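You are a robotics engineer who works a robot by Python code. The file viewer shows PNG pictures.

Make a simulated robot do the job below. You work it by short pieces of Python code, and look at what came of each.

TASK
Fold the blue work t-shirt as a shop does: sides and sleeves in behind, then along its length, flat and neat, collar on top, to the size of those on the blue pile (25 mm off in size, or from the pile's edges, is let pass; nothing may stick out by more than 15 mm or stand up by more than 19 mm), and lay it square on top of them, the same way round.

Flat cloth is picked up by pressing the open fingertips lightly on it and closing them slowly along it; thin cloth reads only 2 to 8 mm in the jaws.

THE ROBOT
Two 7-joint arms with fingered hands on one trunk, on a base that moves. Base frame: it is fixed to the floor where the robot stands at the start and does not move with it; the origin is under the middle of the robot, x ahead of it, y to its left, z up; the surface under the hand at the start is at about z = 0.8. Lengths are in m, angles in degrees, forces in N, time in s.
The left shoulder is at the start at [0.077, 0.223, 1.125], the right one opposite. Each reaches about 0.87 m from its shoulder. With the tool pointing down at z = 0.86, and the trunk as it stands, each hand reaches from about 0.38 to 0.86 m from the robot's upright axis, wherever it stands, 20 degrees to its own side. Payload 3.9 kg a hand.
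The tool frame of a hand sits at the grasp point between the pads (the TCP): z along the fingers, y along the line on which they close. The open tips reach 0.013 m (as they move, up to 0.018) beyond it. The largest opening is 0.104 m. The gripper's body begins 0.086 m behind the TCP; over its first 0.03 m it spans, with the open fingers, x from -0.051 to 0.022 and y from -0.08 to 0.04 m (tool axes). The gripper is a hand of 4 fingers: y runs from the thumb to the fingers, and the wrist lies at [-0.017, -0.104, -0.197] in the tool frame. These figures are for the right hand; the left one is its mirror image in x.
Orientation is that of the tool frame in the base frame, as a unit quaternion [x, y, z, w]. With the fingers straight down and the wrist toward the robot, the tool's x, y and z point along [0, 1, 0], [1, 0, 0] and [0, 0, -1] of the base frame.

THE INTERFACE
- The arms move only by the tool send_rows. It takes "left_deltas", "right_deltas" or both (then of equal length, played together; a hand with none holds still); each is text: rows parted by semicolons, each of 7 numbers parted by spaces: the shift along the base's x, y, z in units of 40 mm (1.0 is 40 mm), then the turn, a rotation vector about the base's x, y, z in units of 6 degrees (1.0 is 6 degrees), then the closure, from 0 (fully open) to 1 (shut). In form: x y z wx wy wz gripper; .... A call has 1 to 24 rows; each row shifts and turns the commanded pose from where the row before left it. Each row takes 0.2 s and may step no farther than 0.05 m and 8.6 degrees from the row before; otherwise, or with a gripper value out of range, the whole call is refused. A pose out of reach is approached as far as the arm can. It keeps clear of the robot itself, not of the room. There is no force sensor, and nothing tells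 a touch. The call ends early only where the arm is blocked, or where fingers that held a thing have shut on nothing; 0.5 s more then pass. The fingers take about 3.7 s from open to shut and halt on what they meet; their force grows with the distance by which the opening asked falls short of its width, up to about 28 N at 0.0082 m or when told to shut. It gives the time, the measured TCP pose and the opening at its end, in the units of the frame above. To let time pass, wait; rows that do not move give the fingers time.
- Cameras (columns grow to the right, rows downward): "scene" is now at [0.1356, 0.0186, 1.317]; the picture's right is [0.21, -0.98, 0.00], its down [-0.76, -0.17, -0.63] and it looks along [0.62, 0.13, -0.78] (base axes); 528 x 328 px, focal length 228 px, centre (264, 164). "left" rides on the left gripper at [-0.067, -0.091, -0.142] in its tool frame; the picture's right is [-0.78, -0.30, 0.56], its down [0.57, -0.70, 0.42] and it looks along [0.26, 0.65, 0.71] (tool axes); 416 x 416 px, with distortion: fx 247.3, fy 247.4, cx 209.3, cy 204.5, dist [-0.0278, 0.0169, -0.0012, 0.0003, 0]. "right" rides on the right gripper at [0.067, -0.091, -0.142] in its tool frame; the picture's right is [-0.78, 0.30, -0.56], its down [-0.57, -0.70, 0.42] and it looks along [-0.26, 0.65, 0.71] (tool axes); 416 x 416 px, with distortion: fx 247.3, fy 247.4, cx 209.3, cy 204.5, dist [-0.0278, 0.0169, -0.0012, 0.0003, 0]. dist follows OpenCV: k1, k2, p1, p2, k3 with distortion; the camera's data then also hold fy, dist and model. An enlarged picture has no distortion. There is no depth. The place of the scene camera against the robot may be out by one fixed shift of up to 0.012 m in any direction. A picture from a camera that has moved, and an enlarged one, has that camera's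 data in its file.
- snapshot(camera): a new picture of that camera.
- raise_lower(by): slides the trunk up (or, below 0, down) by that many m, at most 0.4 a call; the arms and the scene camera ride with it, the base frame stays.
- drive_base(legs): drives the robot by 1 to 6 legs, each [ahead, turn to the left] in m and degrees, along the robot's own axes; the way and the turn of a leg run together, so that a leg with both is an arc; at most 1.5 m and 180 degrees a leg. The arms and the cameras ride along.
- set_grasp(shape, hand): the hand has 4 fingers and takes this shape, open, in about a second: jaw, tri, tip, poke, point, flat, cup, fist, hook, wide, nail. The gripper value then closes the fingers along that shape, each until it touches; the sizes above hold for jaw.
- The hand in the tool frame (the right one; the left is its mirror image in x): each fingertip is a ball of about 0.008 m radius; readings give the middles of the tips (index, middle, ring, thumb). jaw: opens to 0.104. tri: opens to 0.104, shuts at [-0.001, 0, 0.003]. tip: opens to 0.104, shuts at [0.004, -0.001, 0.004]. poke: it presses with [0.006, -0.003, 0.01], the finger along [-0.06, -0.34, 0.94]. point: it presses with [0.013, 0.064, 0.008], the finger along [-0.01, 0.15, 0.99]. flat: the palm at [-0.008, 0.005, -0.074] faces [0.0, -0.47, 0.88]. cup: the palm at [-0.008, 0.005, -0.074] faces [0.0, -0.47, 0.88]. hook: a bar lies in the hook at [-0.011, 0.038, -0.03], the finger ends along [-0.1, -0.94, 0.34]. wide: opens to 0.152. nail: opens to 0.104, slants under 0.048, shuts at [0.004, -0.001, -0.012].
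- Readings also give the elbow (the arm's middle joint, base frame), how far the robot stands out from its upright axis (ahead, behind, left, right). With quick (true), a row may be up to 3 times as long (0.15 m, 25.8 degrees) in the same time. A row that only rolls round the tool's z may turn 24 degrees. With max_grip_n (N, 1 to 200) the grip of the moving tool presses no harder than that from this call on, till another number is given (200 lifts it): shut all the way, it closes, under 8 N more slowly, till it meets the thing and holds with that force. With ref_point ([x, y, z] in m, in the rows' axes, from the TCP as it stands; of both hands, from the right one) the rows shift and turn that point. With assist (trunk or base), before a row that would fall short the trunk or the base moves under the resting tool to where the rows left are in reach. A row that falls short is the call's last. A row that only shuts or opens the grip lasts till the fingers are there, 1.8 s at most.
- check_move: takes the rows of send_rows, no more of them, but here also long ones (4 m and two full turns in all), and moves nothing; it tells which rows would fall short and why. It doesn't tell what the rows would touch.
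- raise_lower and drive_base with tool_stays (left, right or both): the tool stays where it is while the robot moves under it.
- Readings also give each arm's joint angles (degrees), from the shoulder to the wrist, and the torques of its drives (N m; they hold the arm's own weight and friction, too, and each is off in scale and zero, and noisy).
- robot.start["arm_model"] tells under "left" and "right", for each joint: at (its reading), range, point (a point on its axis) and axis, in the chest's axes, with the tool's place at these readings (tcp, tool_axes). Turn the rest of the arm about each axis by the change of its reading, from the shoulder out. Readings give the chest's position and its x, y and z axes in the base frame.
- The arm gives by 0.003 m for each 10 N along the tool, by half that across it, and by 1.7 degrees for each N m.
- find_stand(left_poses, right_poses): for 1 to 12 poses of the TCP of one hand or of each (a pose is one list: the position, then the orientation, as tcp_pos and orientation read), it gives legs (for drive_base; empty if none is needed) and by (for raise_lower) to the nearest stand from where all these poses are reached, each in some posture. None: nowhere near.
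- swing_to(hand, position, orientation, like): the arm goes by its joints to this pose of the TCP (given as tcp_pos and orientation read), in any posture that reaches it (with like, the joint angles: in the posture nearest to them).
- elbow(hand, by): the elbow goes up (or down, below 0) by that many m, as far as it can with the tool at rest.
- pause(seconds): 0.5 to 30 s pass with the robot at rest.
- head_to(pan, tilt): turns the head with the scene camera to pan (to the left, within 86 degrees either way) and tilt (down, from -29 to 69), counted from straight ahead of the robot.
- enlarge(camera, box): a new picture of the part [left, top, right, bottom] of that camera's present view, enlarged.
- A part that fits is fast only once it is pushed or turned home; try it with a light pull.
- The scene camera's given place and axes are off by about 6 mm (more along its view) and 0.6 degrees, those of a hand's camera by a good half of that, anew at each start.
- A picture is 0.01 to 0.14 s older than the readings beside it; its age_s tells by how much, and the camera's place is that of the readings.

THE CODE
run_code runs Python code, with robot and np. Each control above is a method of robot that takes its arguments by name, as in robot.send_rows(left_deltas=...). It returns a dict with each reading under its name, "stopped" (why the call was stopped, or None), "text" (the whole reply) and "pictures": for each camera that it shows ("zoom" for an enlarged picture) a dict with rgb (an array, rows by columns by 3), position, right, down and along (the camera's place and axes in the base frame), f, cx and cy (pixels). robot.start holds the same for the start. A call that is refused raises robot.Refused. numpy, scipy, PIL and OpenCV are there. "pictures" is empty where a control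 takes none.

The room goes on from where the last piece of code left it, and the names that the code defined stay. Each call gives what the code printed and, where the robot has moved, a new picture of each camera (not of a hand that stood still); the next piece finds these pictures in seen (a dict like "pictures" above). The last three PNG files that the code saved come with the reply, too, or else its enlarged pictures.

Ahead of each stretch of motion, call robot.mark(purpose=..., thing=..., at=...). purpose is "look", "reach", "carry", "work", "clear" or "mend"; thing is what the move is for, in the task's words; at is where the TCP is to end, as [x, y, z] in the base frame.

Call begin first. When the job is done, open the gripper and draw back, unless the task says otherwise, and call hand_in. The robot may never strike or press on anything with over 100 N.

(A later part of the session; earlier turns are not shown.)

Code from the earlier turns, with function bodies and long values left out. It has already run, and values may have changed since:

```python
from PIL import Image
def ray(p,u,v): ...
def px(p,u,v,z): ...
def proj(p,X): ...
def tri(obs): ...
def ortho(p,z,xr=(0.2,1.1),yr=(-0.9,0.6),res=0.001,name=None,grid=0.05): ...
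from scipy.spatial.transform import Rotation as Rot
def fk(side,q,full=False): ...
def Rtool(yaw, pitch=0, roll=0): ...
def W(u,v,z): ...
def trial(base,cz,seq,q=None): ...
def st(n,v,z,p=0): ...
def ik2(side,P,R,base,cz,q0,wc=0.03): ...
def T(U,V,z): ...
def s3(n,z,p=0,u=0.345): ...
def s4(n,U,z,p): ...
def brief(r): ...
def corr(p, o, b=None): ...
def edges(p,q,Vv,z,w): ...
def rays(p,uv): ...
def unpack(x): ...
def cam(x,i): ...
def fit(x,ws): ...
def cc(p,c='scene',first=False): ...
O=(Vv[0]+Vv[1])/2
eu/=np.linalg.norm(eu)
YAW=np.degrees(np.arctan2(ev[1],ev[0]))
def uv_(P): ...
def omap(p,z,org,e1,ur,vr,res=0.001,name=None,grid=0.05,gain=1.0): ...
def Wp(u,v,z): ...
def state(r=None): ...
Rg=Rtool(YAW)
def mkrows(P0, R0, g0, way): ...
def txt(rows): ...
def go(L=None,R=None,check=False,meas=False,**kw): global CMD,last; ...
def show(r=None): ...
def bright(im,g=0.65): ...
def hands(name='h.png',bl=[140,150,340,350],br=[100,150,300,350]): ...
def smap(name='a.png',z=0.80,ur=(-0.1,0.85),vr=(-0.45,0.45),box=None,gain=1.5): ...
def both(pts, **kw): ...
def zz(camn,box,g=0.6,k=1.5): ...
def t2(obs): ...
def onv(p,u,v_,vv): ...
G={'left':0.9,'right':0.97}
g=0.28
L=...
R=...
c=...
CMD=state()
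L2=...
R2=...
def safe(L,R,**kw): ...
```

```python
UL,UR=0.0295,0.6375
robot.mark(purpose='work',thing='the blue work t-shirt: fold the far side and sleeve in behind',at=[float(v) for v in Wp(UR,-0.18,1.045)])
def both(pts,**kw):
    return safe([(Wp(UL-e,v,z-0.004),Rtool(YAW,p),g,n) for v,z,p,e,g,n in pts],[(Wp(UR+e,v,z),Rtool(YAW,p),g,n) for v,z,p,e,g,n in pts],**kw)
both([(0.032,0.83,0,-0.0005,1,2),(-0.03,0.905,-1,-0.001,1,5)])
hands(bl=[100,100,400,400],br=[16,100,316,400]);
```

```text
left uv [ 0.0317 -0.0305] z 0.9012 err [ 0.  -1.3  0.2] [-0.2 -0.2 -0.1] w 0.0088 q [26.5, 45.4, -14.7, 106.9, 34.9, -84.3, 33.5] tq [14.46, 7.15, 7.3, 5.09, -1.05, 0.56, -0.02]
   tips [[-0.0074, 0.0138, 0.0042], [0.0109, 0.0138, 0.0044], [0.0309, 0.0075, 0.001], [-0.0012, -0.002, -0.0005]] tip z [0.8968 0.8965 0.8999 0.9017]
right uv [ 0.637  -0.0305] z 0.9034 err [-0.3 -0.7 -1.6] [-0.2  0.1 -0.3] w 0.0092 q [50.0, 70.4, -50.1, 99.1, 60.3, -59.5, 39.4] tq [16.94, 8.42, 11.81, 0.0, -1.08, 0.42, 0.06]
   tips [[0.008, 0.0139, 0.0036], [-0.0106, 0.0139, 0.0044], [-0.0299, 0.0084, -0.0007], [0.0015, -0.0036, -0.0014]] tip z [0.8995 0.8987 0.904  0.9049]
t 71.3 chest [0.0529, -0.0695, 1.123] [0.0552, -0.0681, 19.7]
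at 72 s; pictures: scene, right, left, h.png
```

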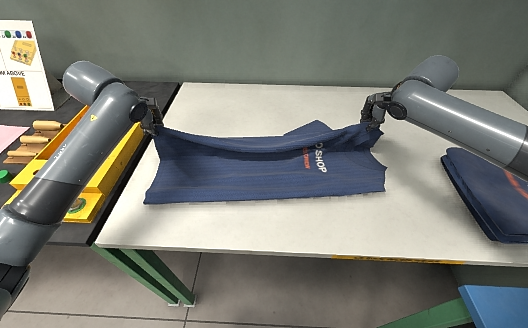

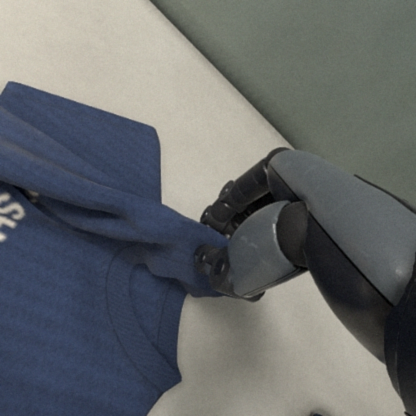

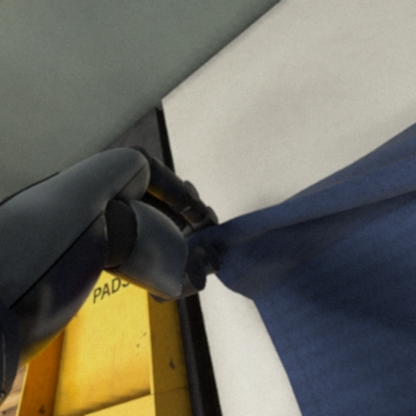

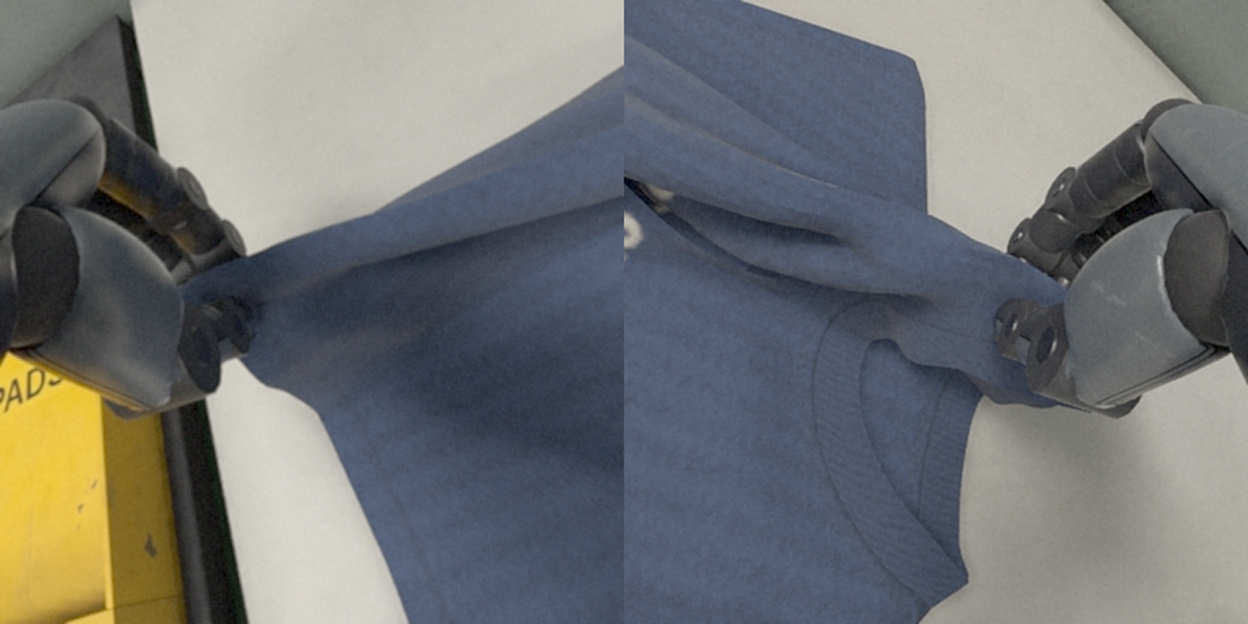

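```python
both([(-0.075,0.95,-2,0.003,1,4),(-0.178,1.04,-4,0.0032,1,7)])
pb,b_=zz('scene',[70,60,470,310],k=2.2);Image.fromarray(b_).save('a.png')
hands(bl=[0,0,416,416],br=[0,0,416,416]);
```

```text
left uv [ 0.0274 -0.1795] z 1.0361 err [-0.9 -1.6  0.1] [-0.2 -0.1  0. ] w 0.0084 q [18.4, 67.3, 5.8, 136.9, 64.2, -101.7, 48.9] tq [9.8, 7.75, 6.8, 0.73, -1.14, 0.33, -0.03]
   tips [[-0.0074, 0.0138, 0.0042], [0.0109, 0.0138, 0.0044], [0.0309, 0.0075, 0.001], [-0.0012, -0.002, -0.0005]] tip z [1.031  1.0307 1.0345 1.0367]
right uv [ 0.6402 -0.1787] z 1.039 err [-0.8  0.1 -1. ] [-0.2  0.  -0.2] w 0.0092 q [44.9, 105.9, -32.8, 128.4, 88.3, -63.3, 42.3] tq [10.33, 8.17, 10.17, -4.2, -1.14, 0.33, 0.08]
   tips [[0.008, 0.0139, 0.0036], [-0.0106, 0.0139, 0.0044], [-0.0299, 0.0084, -0.0007], [0.0015, -0.0036, -0.0014]] tip z [1.0344 1.0337 1.0392 1.0406]
t 74.8 chest [0.0525, -0.0695, 1.1239] [0.0552, -0.0681, 19.7]
at 75 s; pictures: scene, right, left, a.png, h.png
```

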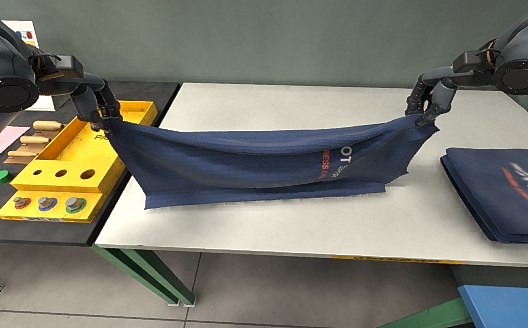

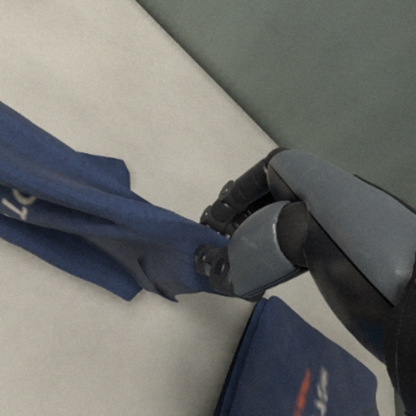

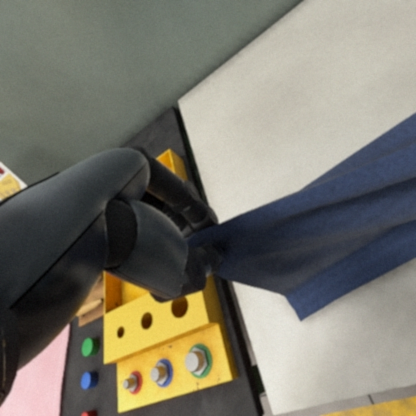

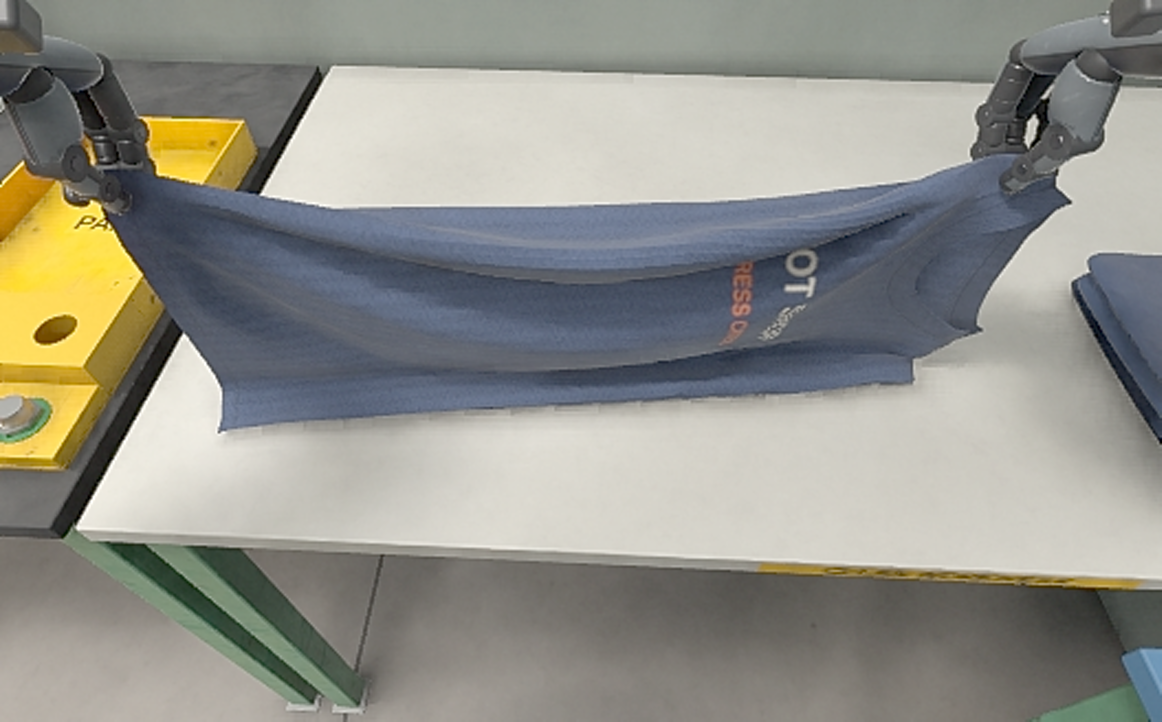

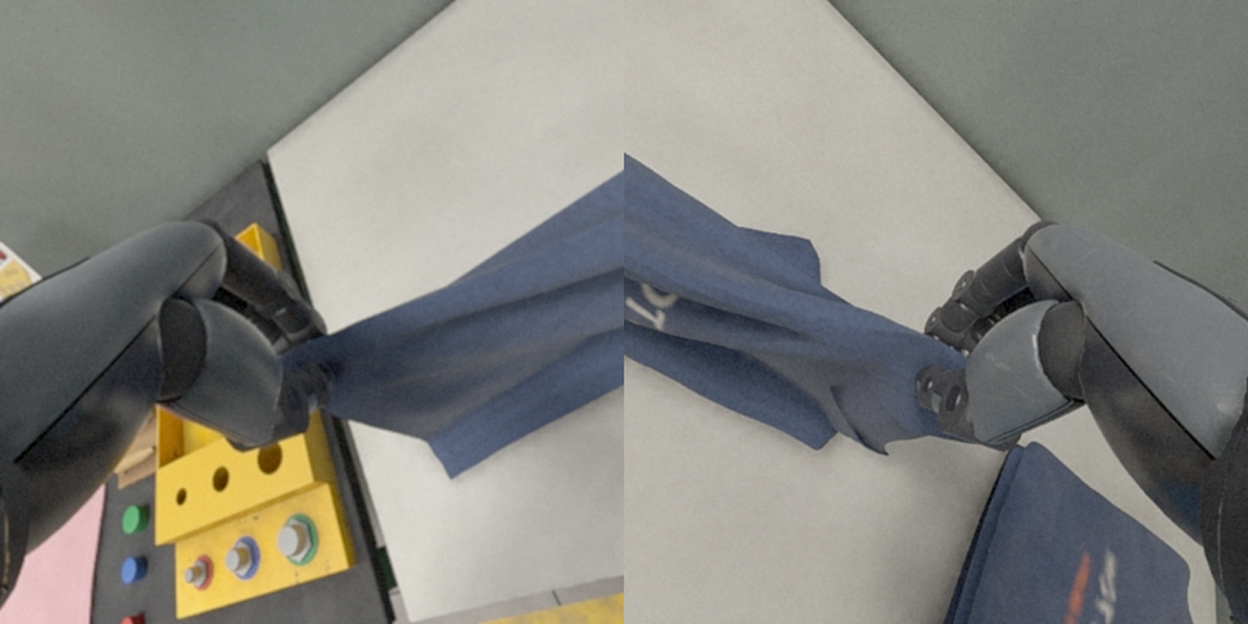

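```python
q=cc(seen['right'],'right')
for pt in ((124,160),(131,190),(77,152),(130,301),(143,289)): print(pt,uv_(px(q,*pt,0.802)),onv(q,*pt,-0.15))
qs=cc(seen['scene'])
for pt in ((264,130),(200,131),(330,128),(145,209),(385,192)): print(pt,onv(qs,*pt,-0.178),onv(qs,*pt,-0.15),uv_(px(qs,*pt,0.802)))
pd_,b_=zz('right',[0,110,220,330],k=2.4,g=0.5);Image.fromarray(b_).save('a.png')
```

```text
(124, 160) [[0.5295 0.0034]] [ 0.5549 -0.15    1.028 ]
(131, 190) [[ 0.5699 -0.0386]] [ 0.5715 -0.15    0.9972]
(77, 152) [[ 0.4669 -0.0376]] [ 0.5206 -0.15    0.9981]
(130, 301) [[ 0.662  -0.1928]] [ 0.7188 -0.15    0.5545]
(143, 289) [[ 0.6708 -0.1693]] [ 0.6916 -0.15    0.7195]
(264, 130) [ 0.3223 -0.178   1.0282] [ 0.3241 -0.15    1.005 ] [[0.3397 0.0953]]
(200, 131) [ 0.194  -0.178   1.0312] [ 0.1858 -0.15    1.0082] [[0.1123 0.1017]]
(330, 128) [ 0.4588 -0.178   1.0276] [ 0.4712 -0.15    1.0044] [[0.5789 0.0941]]
(145, 209) [-0.0186 -0.178   0.7517] [-0.0433 -0.15    0.7071] [[ 0.0092 -0.2096]]
(385, 192) [ 0.6762 -0.178   0.7817] [ 0.7054 -0.15    0.7394] [[ 0.6621 -0.1914]]
at 77 s; pictures: a.png
```

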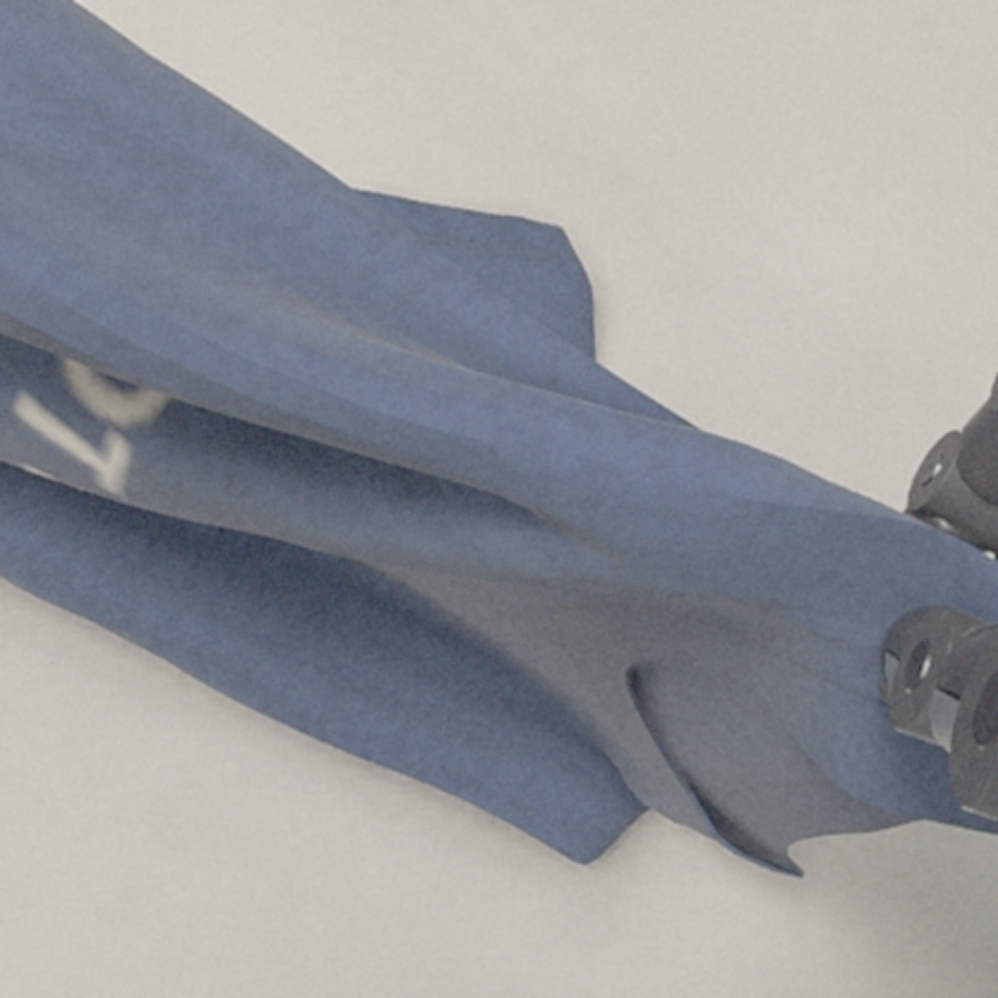

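```python
ql=cc(seen['left'],'left');qr=cc(seen['right'],'right')
def plane(p,a,b):
    o,d1=ray(p,*a);o,d2=ray(p,*b);n=np.cross(d1,d2);return o,n/np.linalg.norm(n)
def onpl(p,pt,pl):
    o,dd=ray(p,*pt);t=((pl[0]-o)@pl[1])/(dd@pl[1]);X=o+t*dd;return np.r_[uv_(X)[0],X[2]]
pl=plane(qs,(200,131),(330,128))
print([onpl(ql,pt,pl) for pt in ((298,190),(350,155),(415,114))]);print([onpl(qr,pt,pl) for pt in ((0,101),(40,128),(77,152))])
print(uv_(qs['position']),qs['position'][2],uv_(ql['position']),ql['position'][2],uv_(qr['position']),qr['position'][2])
pc,a=zz('left',[180,90,416,326],k=1.9,g=0.5);Image.fromarray(a).save('a.png')
pb,b_=zz('scene',[90,100,280,220],k=2.2,g=0.5);Image.fromarray(b_).save('b.png')
pb,b_=zz('scene',[260,90,450,210],k=2.2,g=0.5);Image.fromarray(b_).save('c.png')
```

```text
[array([ 0.0954, -0.1613,  1.0187]), array([ 0.1379, -0.1597,  1.0169]), array([ 0.1827, -0.1613,  1.0176])]
[array([ 0.4685, -0.1596,  1.0124]), array([ 0.4959, -0.1585,  1.0111]), array([ 0.5235, -0.1561,  1.0087])]
[[ 0.2994 -0.539 ]] 1.326955770238297 [[ 0.0853 -0.2583]] 1.186878654368712 [[ 0.5731 -0.2597]] 1.189536786745288
at 77 s; pictures: a.png, b.png, c.png
```

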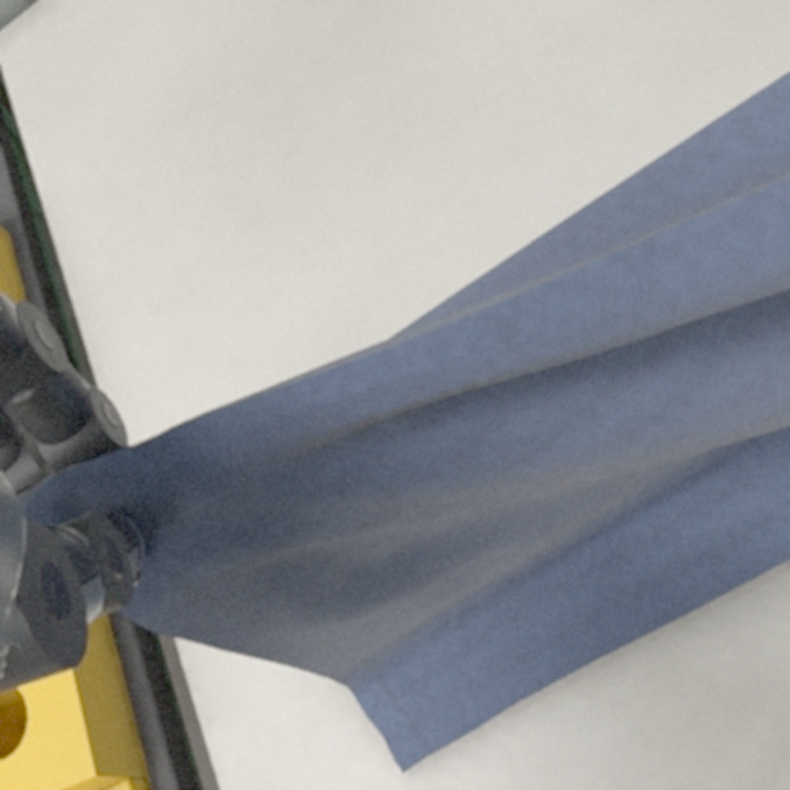

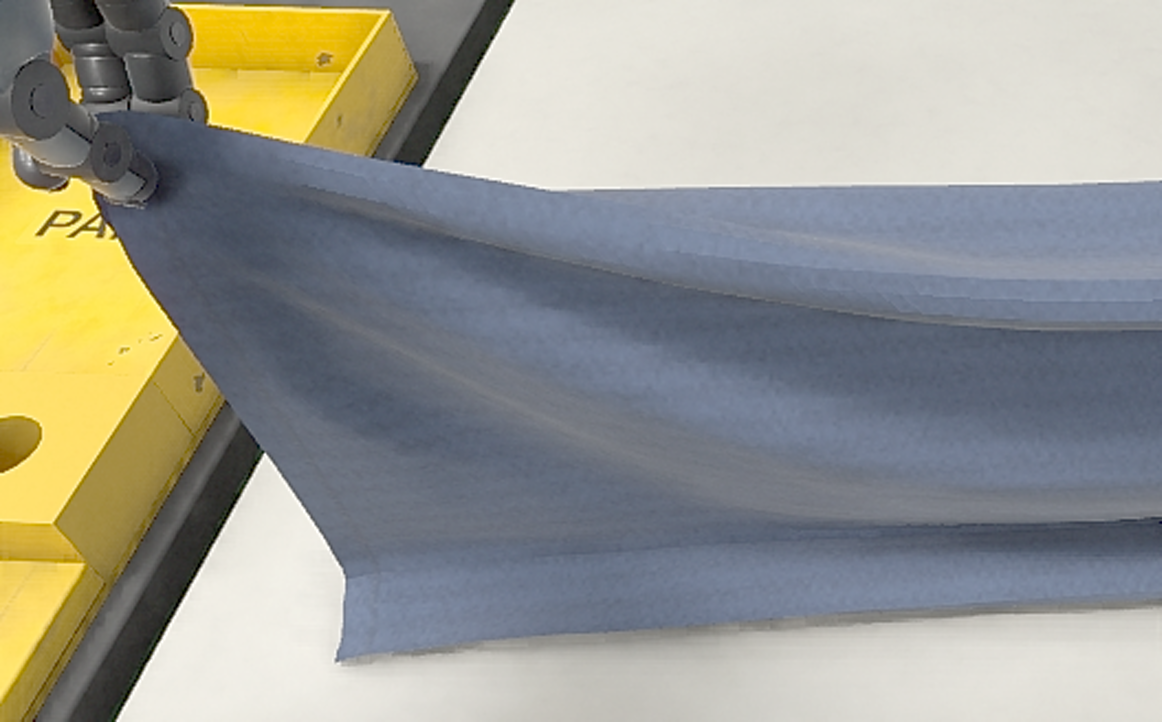

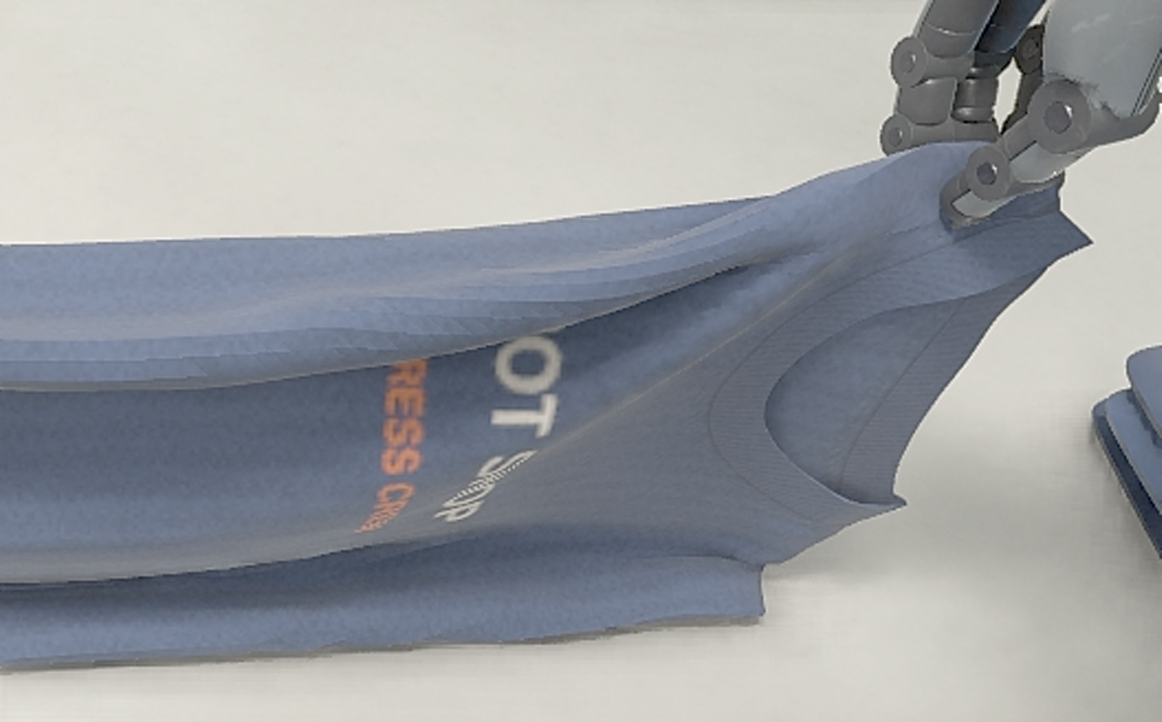

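```python
def both2(pts,**kw):
    # (v,z,pitch,spread,yaw(thumbs out),g,n)
    return safe([(Wp(UL-e,v,z-0.004),Rtool(YAW-y,p),g,n) for v,z,p,e,y,g,n in pts],[(Wp(UR+e,v,z),Rtool(YAW+y,p),g,n) for v,z,p,e,y,g,n in pts],**kw)
if both2([(-0.178,1.062,-25,0.0062,6,1,6)]):
    pb,b_=zz('scene',[70,50,470,300],k=2.2);Image.fromarray(b_).save('a.png')
    hands(bl=[0,0,416,416],br=[0,0,416,416]);
```

```text
left uv [ 0.0242 -0.1785] z 1.058 err [-0.1 -1.   0. ] [-0.2 -0.1 -0. ] w 0.0068 q [42.2, 77.7, -12.7, 119.3, 90.2, -107.9, 44.2] tq [11.48, 8.48, 8.58, 0.22, -1.09, 0.26, 0.0]
   tips [[-0.0074, 0.0138, 0.0042], [0.0111, 0.0118, 0.0035], [0.0299, 0.0071, 0.001], [-0.0012, -0.002, -0.0005]] tip z [1.0484 1.0498 1.054  1.0593]
right uv [ 0.6438 -0.178 ] z 1.0607 err [ 0.  -0.1 -1.3] [-0.5  0.3 -0.3] w 0.0088 q [61.4, 84.3, -37.4, 108.2, 95.7, -97.3, 30.0] tq [13.46, 8.31, 11.16, -1.83, -1.08, 0.23, 0.08]
   tips [[0.008, 0.0139, 0.0036], [-0.0106, 0.0139, 0.0044], [-0.0299, 0.0084, -0.0007], [0.0013, -0.0039, -0.0002]] tip z [1.0514 1.0508 1.0579 1.0626]
t 79.1 chest [0.053, -0.0696, 1.123] [0.0552, -0.0681, 19.7]
at 80 s; pictures: scene, right, left, a.png, h.png
```

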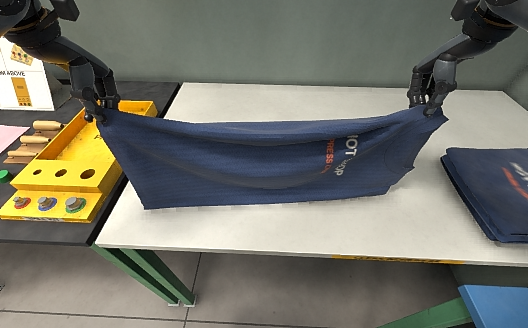

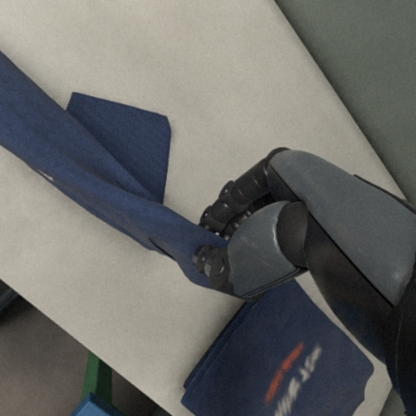

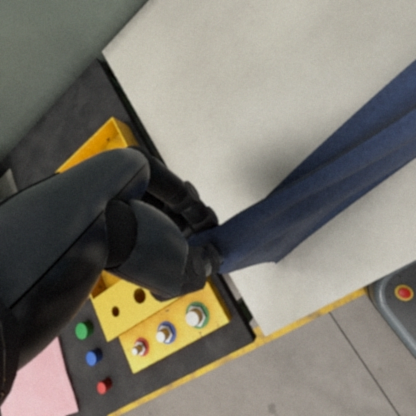

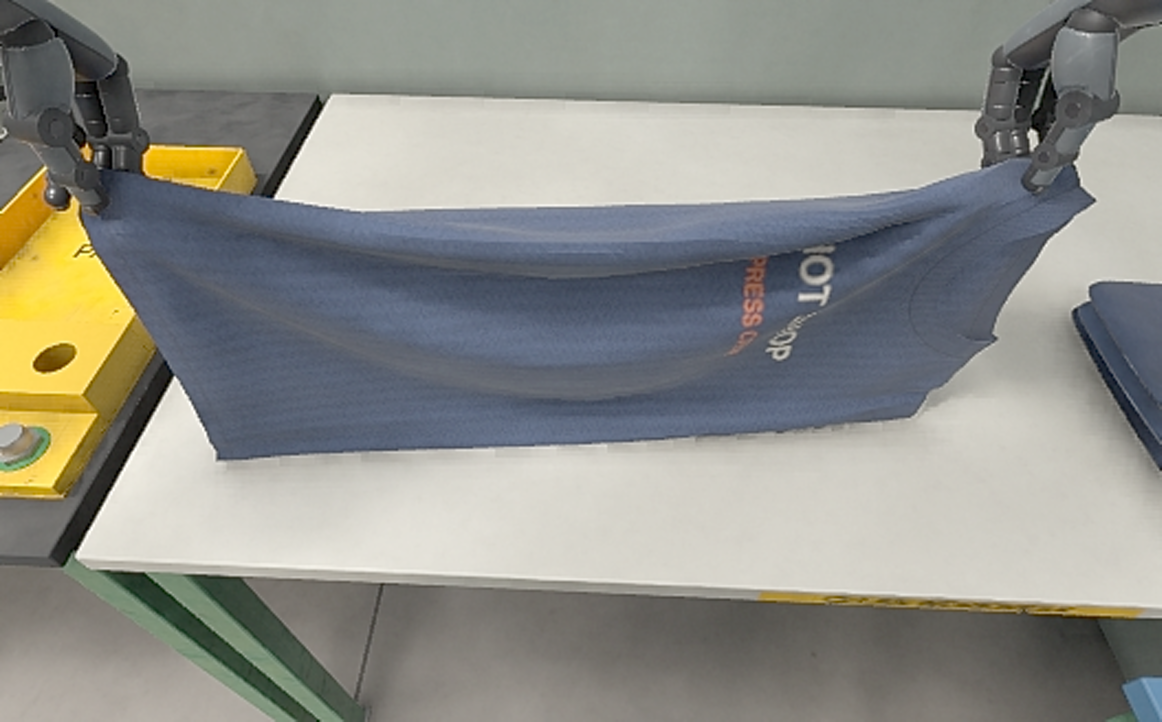

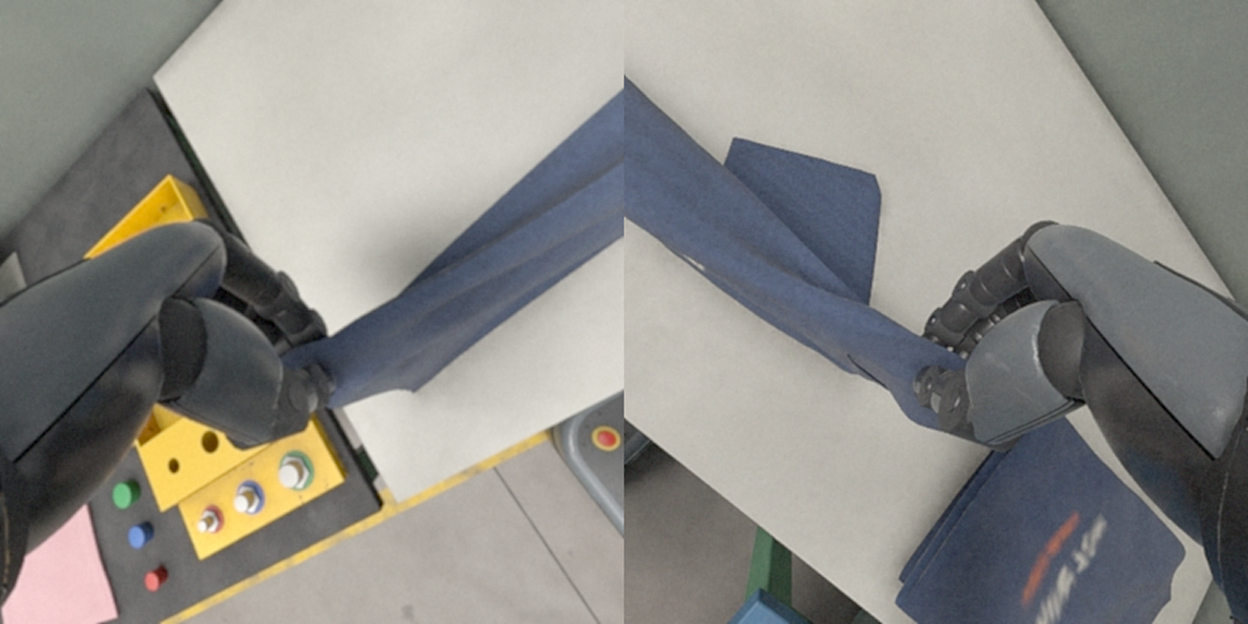

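```python
pa,a=zz('scene',[70,80,158,135]);pb,b_=zz('scene',[380,80,468,135])
Image.fromarray(np.hstack([a,b_])).save('a.png')
hands(bl=[170,190,290,310],br=[140,190,260,310]);
qr=cc(seen['right'],'right')
for pt in ((73,92),(168,117),(66,110),(163,203)): print(pt,uv_(px(qr,*pt,0.802)))
ql=cc(seen['left'],'left')
for z in (0.2,0.3):
  for pt in ((367,290),(385,340),(415,372),(415,262)): print(z,pt,px(ql,*pt,z)-[0.0552,-0.0681,0],Rot.from_euler('z',-19.7,degrees=True).apply(px(ql,*pt,z)-[0.0552,-0.0681,0]))
```

```text
(73, 92) [[ 0.4015 -0.0837]]
(168, 117) [[0.5304 0.0012]]
(66, 110) [[ 0.4146 -0.1131]]
(163, 203) [[ 0.6243 -0.124 ]]
0.2 (367, 290) [0.1077 0.2592 0.2   ] [0.1888 0.2078 0.2   ]
0.2 (385, 340) [-0.0579  0.2571  0.2   ] [0.0322 0.2615 0.2   ]
0.2 (415, 372) [-0.1584  0.2064  0.2   ] [-0.0795  0.2477  0.2   ]
0.2 (415, 262) [0.1716 0.095  0.2   ] [0.1936 0.0317 0.2   ]
0.3 (367, 290) [0.1309 0.2709 0.3   ] [0.2145 0.211  0.3   ]
0.3 (385, 340) [-0.0186  0.269   0.3   ] [0.0731 0.2595 0.3   ]
0.3 (415, 372) [-0.1094  0.2233  0.3   ] [-0.0277  0.2471  0.3   ]
0.3 (415, 262) [0.1885 0.1227 0.3   ] [0.2188 0.052  0.3   ]
at 80 s; pictures: a.png, h.png
```

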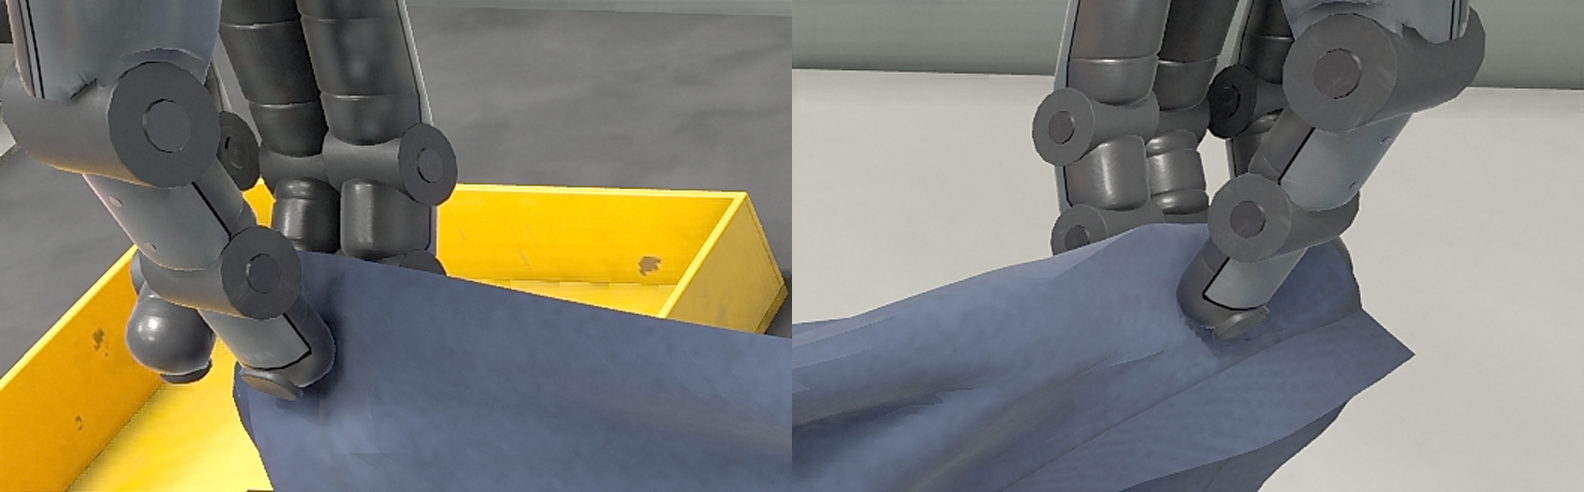

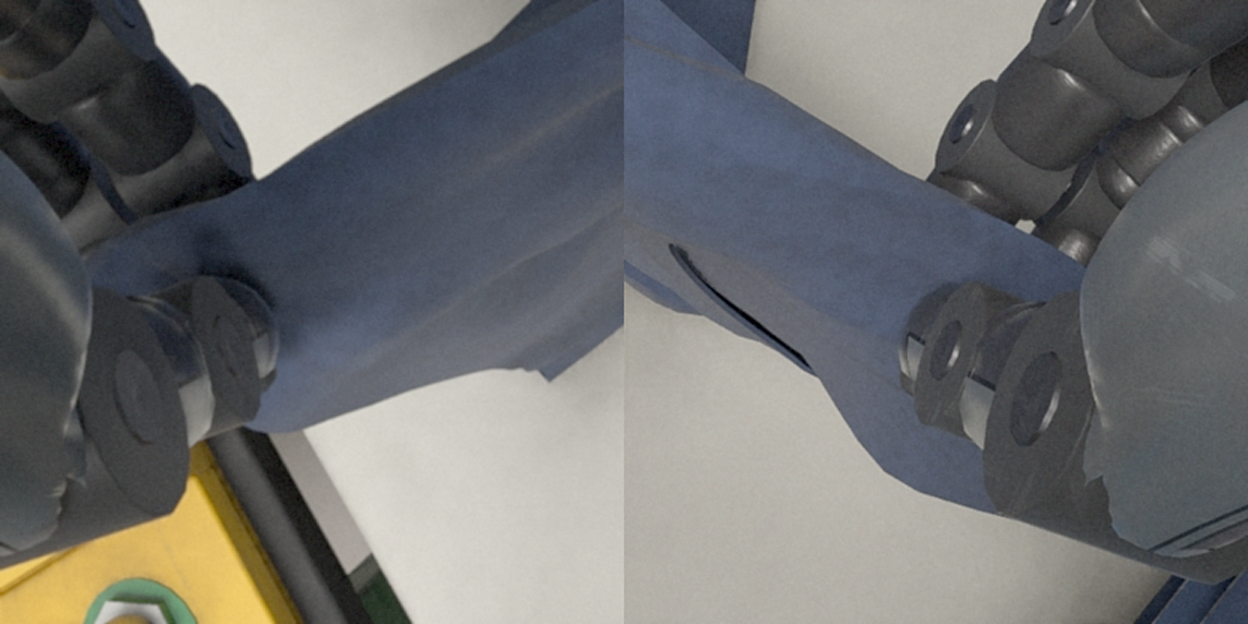

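```python
pb,b_=zz('scene',[300,115,450,208],k=2.4,g=0.5);Image.fromarray(b_).save('a.png')
omap(cc(seen['right'],'right'),0.802,O,eu,(0.3,0.8),(-0.3,0.1),res=0.0005,name='b.png',gain=1.8,grid=0.025)
pd_,c_=zz('right',[0,70,220,290],k=2.4,g=0.45);Image.fromarray(c_).save('c.png')
```

```text
at 80 s; pictures: a.png, b.png, c.png
```

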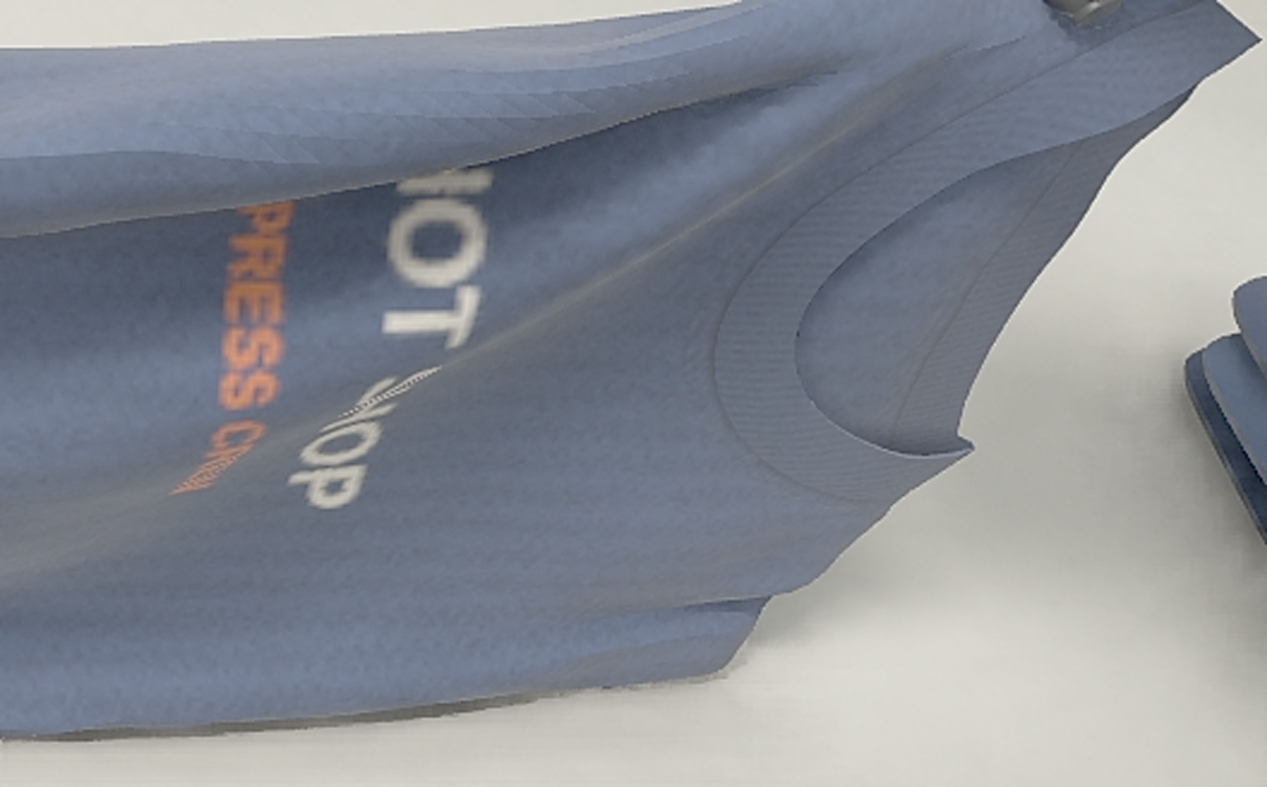

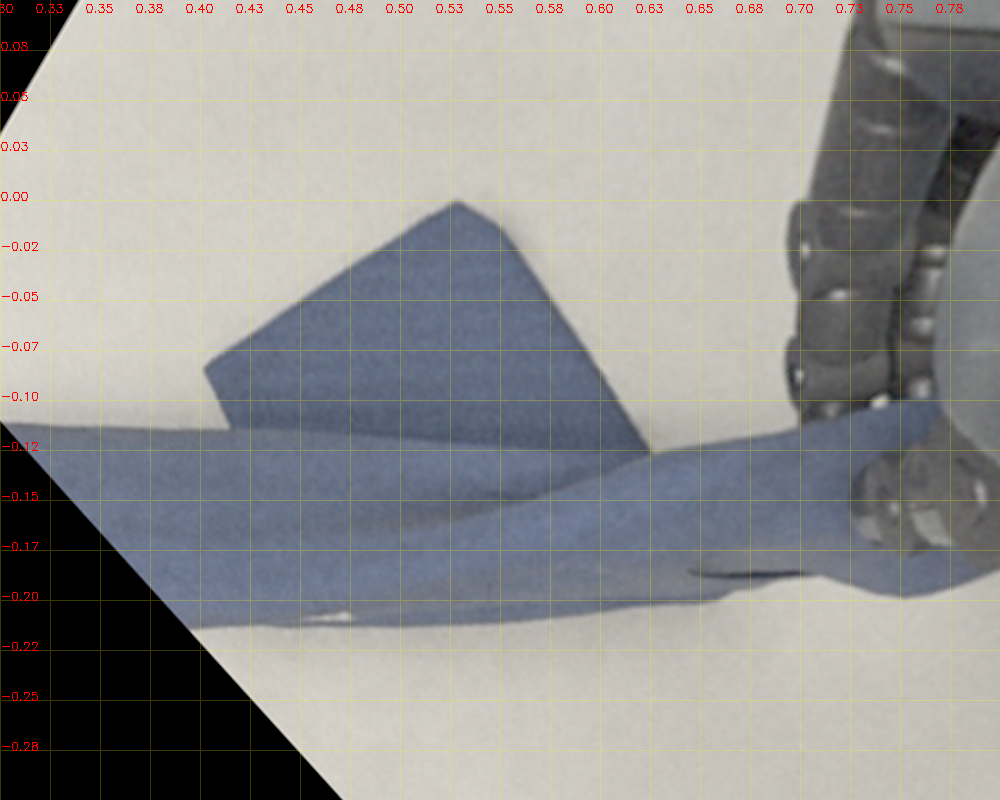

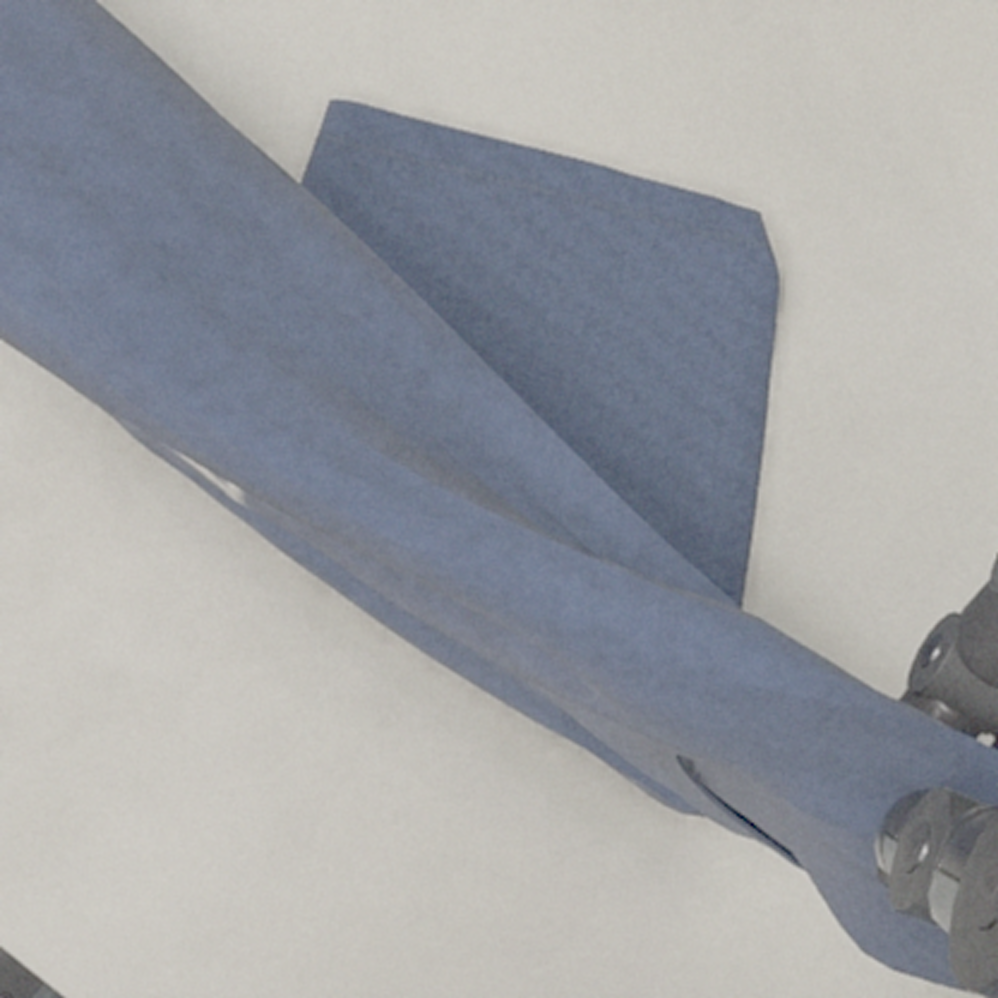

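```python
def two(pts,**kw):
    # (vL,zL,vR,zR,pitch,spread,yaw,g,n)
    return safe([(Wp(UL-e,vl,zl-0.004),Rtool(YAW-y,p),g,n) for vl,zl,vr,zr,p,e,y,g,n in pts],[(Wp(UR+e,vr,zr),Rtool(YAW+y,p),g,n) for vl,zl,vr,zr,p,e,y,g,n in pts],**kw)
if two([(-0.205,1.072,-0.21,1.088,-25,0.007,7,1,4),(-0.238,1.055,-0.245,1.065,-25,0.0075,8,1,4),(-0.25,1.036,-0.26,1.036,-25,0.008,8,1,3)]):
    pb,b_=zz('scene',[40,80,500,328],k=2.2);Image.fromarray(b_).save('a.png')
    hands(bl=[0,0,416,416],br=[0,0,416,416]);
```

```text
left uv [ 0.0217 -0.2501] z 1.0328 err [-0.1 -0.2  0.8] [-0.2 -0.1  0.4] w 0.0068 q [12.1, 96.8, 10.9, 133.7, 102.6, -92.3, 44.8] tq [8.37, 9.27, 7.67, -2.44, -1.05, 0.05, -0.06]
   tips [[-0.0074, 0.0138, 0.0042], [0.0111, 0.0118, 0.0035], [0.0299, 0.0071, 0.001], [-0.0012, -0.002, -0.0005]] tip z [1.0232 1.0246 1.0288 1.0341]
right uv [ 0.6454 -0.2604] z 1.0348 err [-0.4 -0.1 -1.2] [-0.6  0.4 -0.3] w 0.0084 q [49.5, 106.4, -32.6, 126.4, 107.5, -83.1, 28.6] tq [9.68, 7.48, 9.77, -3.73, -1.09, 0.01, 0.09]
   tips [[0.008, 0.0139, 0.0036], [-0.0106, 0.0139, 0.0044], [-0.0299, 0.0084, -0.0007], [0.0013, -0.0039, -0.0002]] tip z [1.0255 1.0249 1.032  1.0367]
t 82.7 chest [0.0528, -0.0692, 1.1238] [0.0552, -0.0681, 19.7]
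at 83 s; pictures: scene, right, left, a.png, h.png
```

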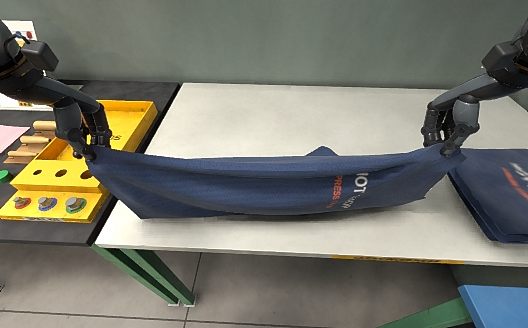

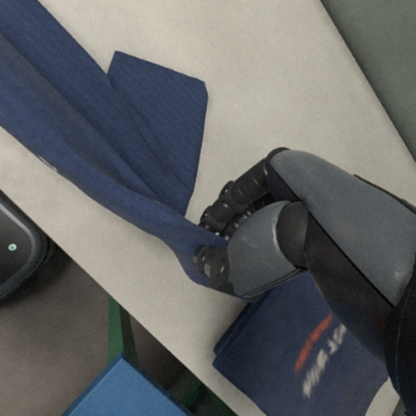

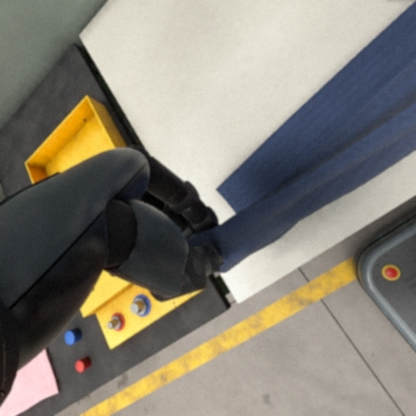

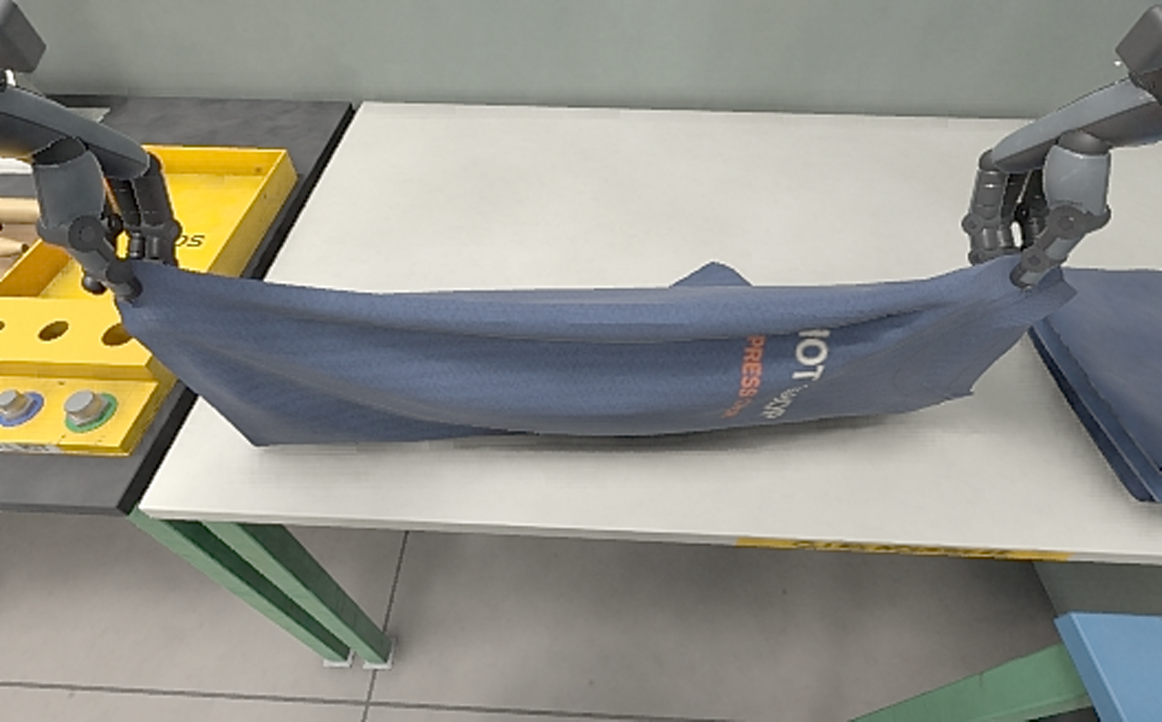

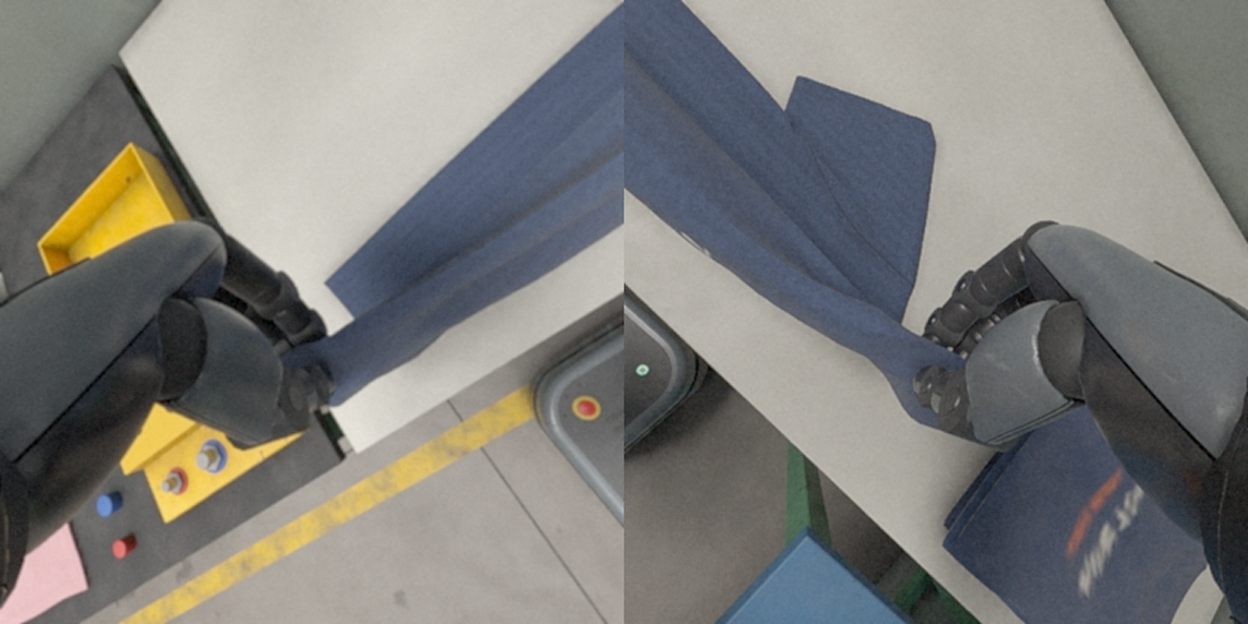

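```python
a=omap(cc(seen['left'],'left'),0.801,O,eu,(-0.05,0.4),(-0.33,0.07),res=0.0008,gain=1.8,grid=0.05)
b_=omap(cc(seen['right'],'right'),0.801,O,eu,(0.3,0.75),(-0.33,0.07),res=0.0008,gain=1.8,grid=0.05)
Image.fromarray(np.hstack([a,b_])).save('a.png')
omap(cc(seen['scene']),0.801,O,eu,(-0.05,0.85),(-0.33,0.07),res=0.0008,gain=1.8,grid=0.05,name='b.png');
```

```text
at 83 s; pictures: a.png, b.png
```

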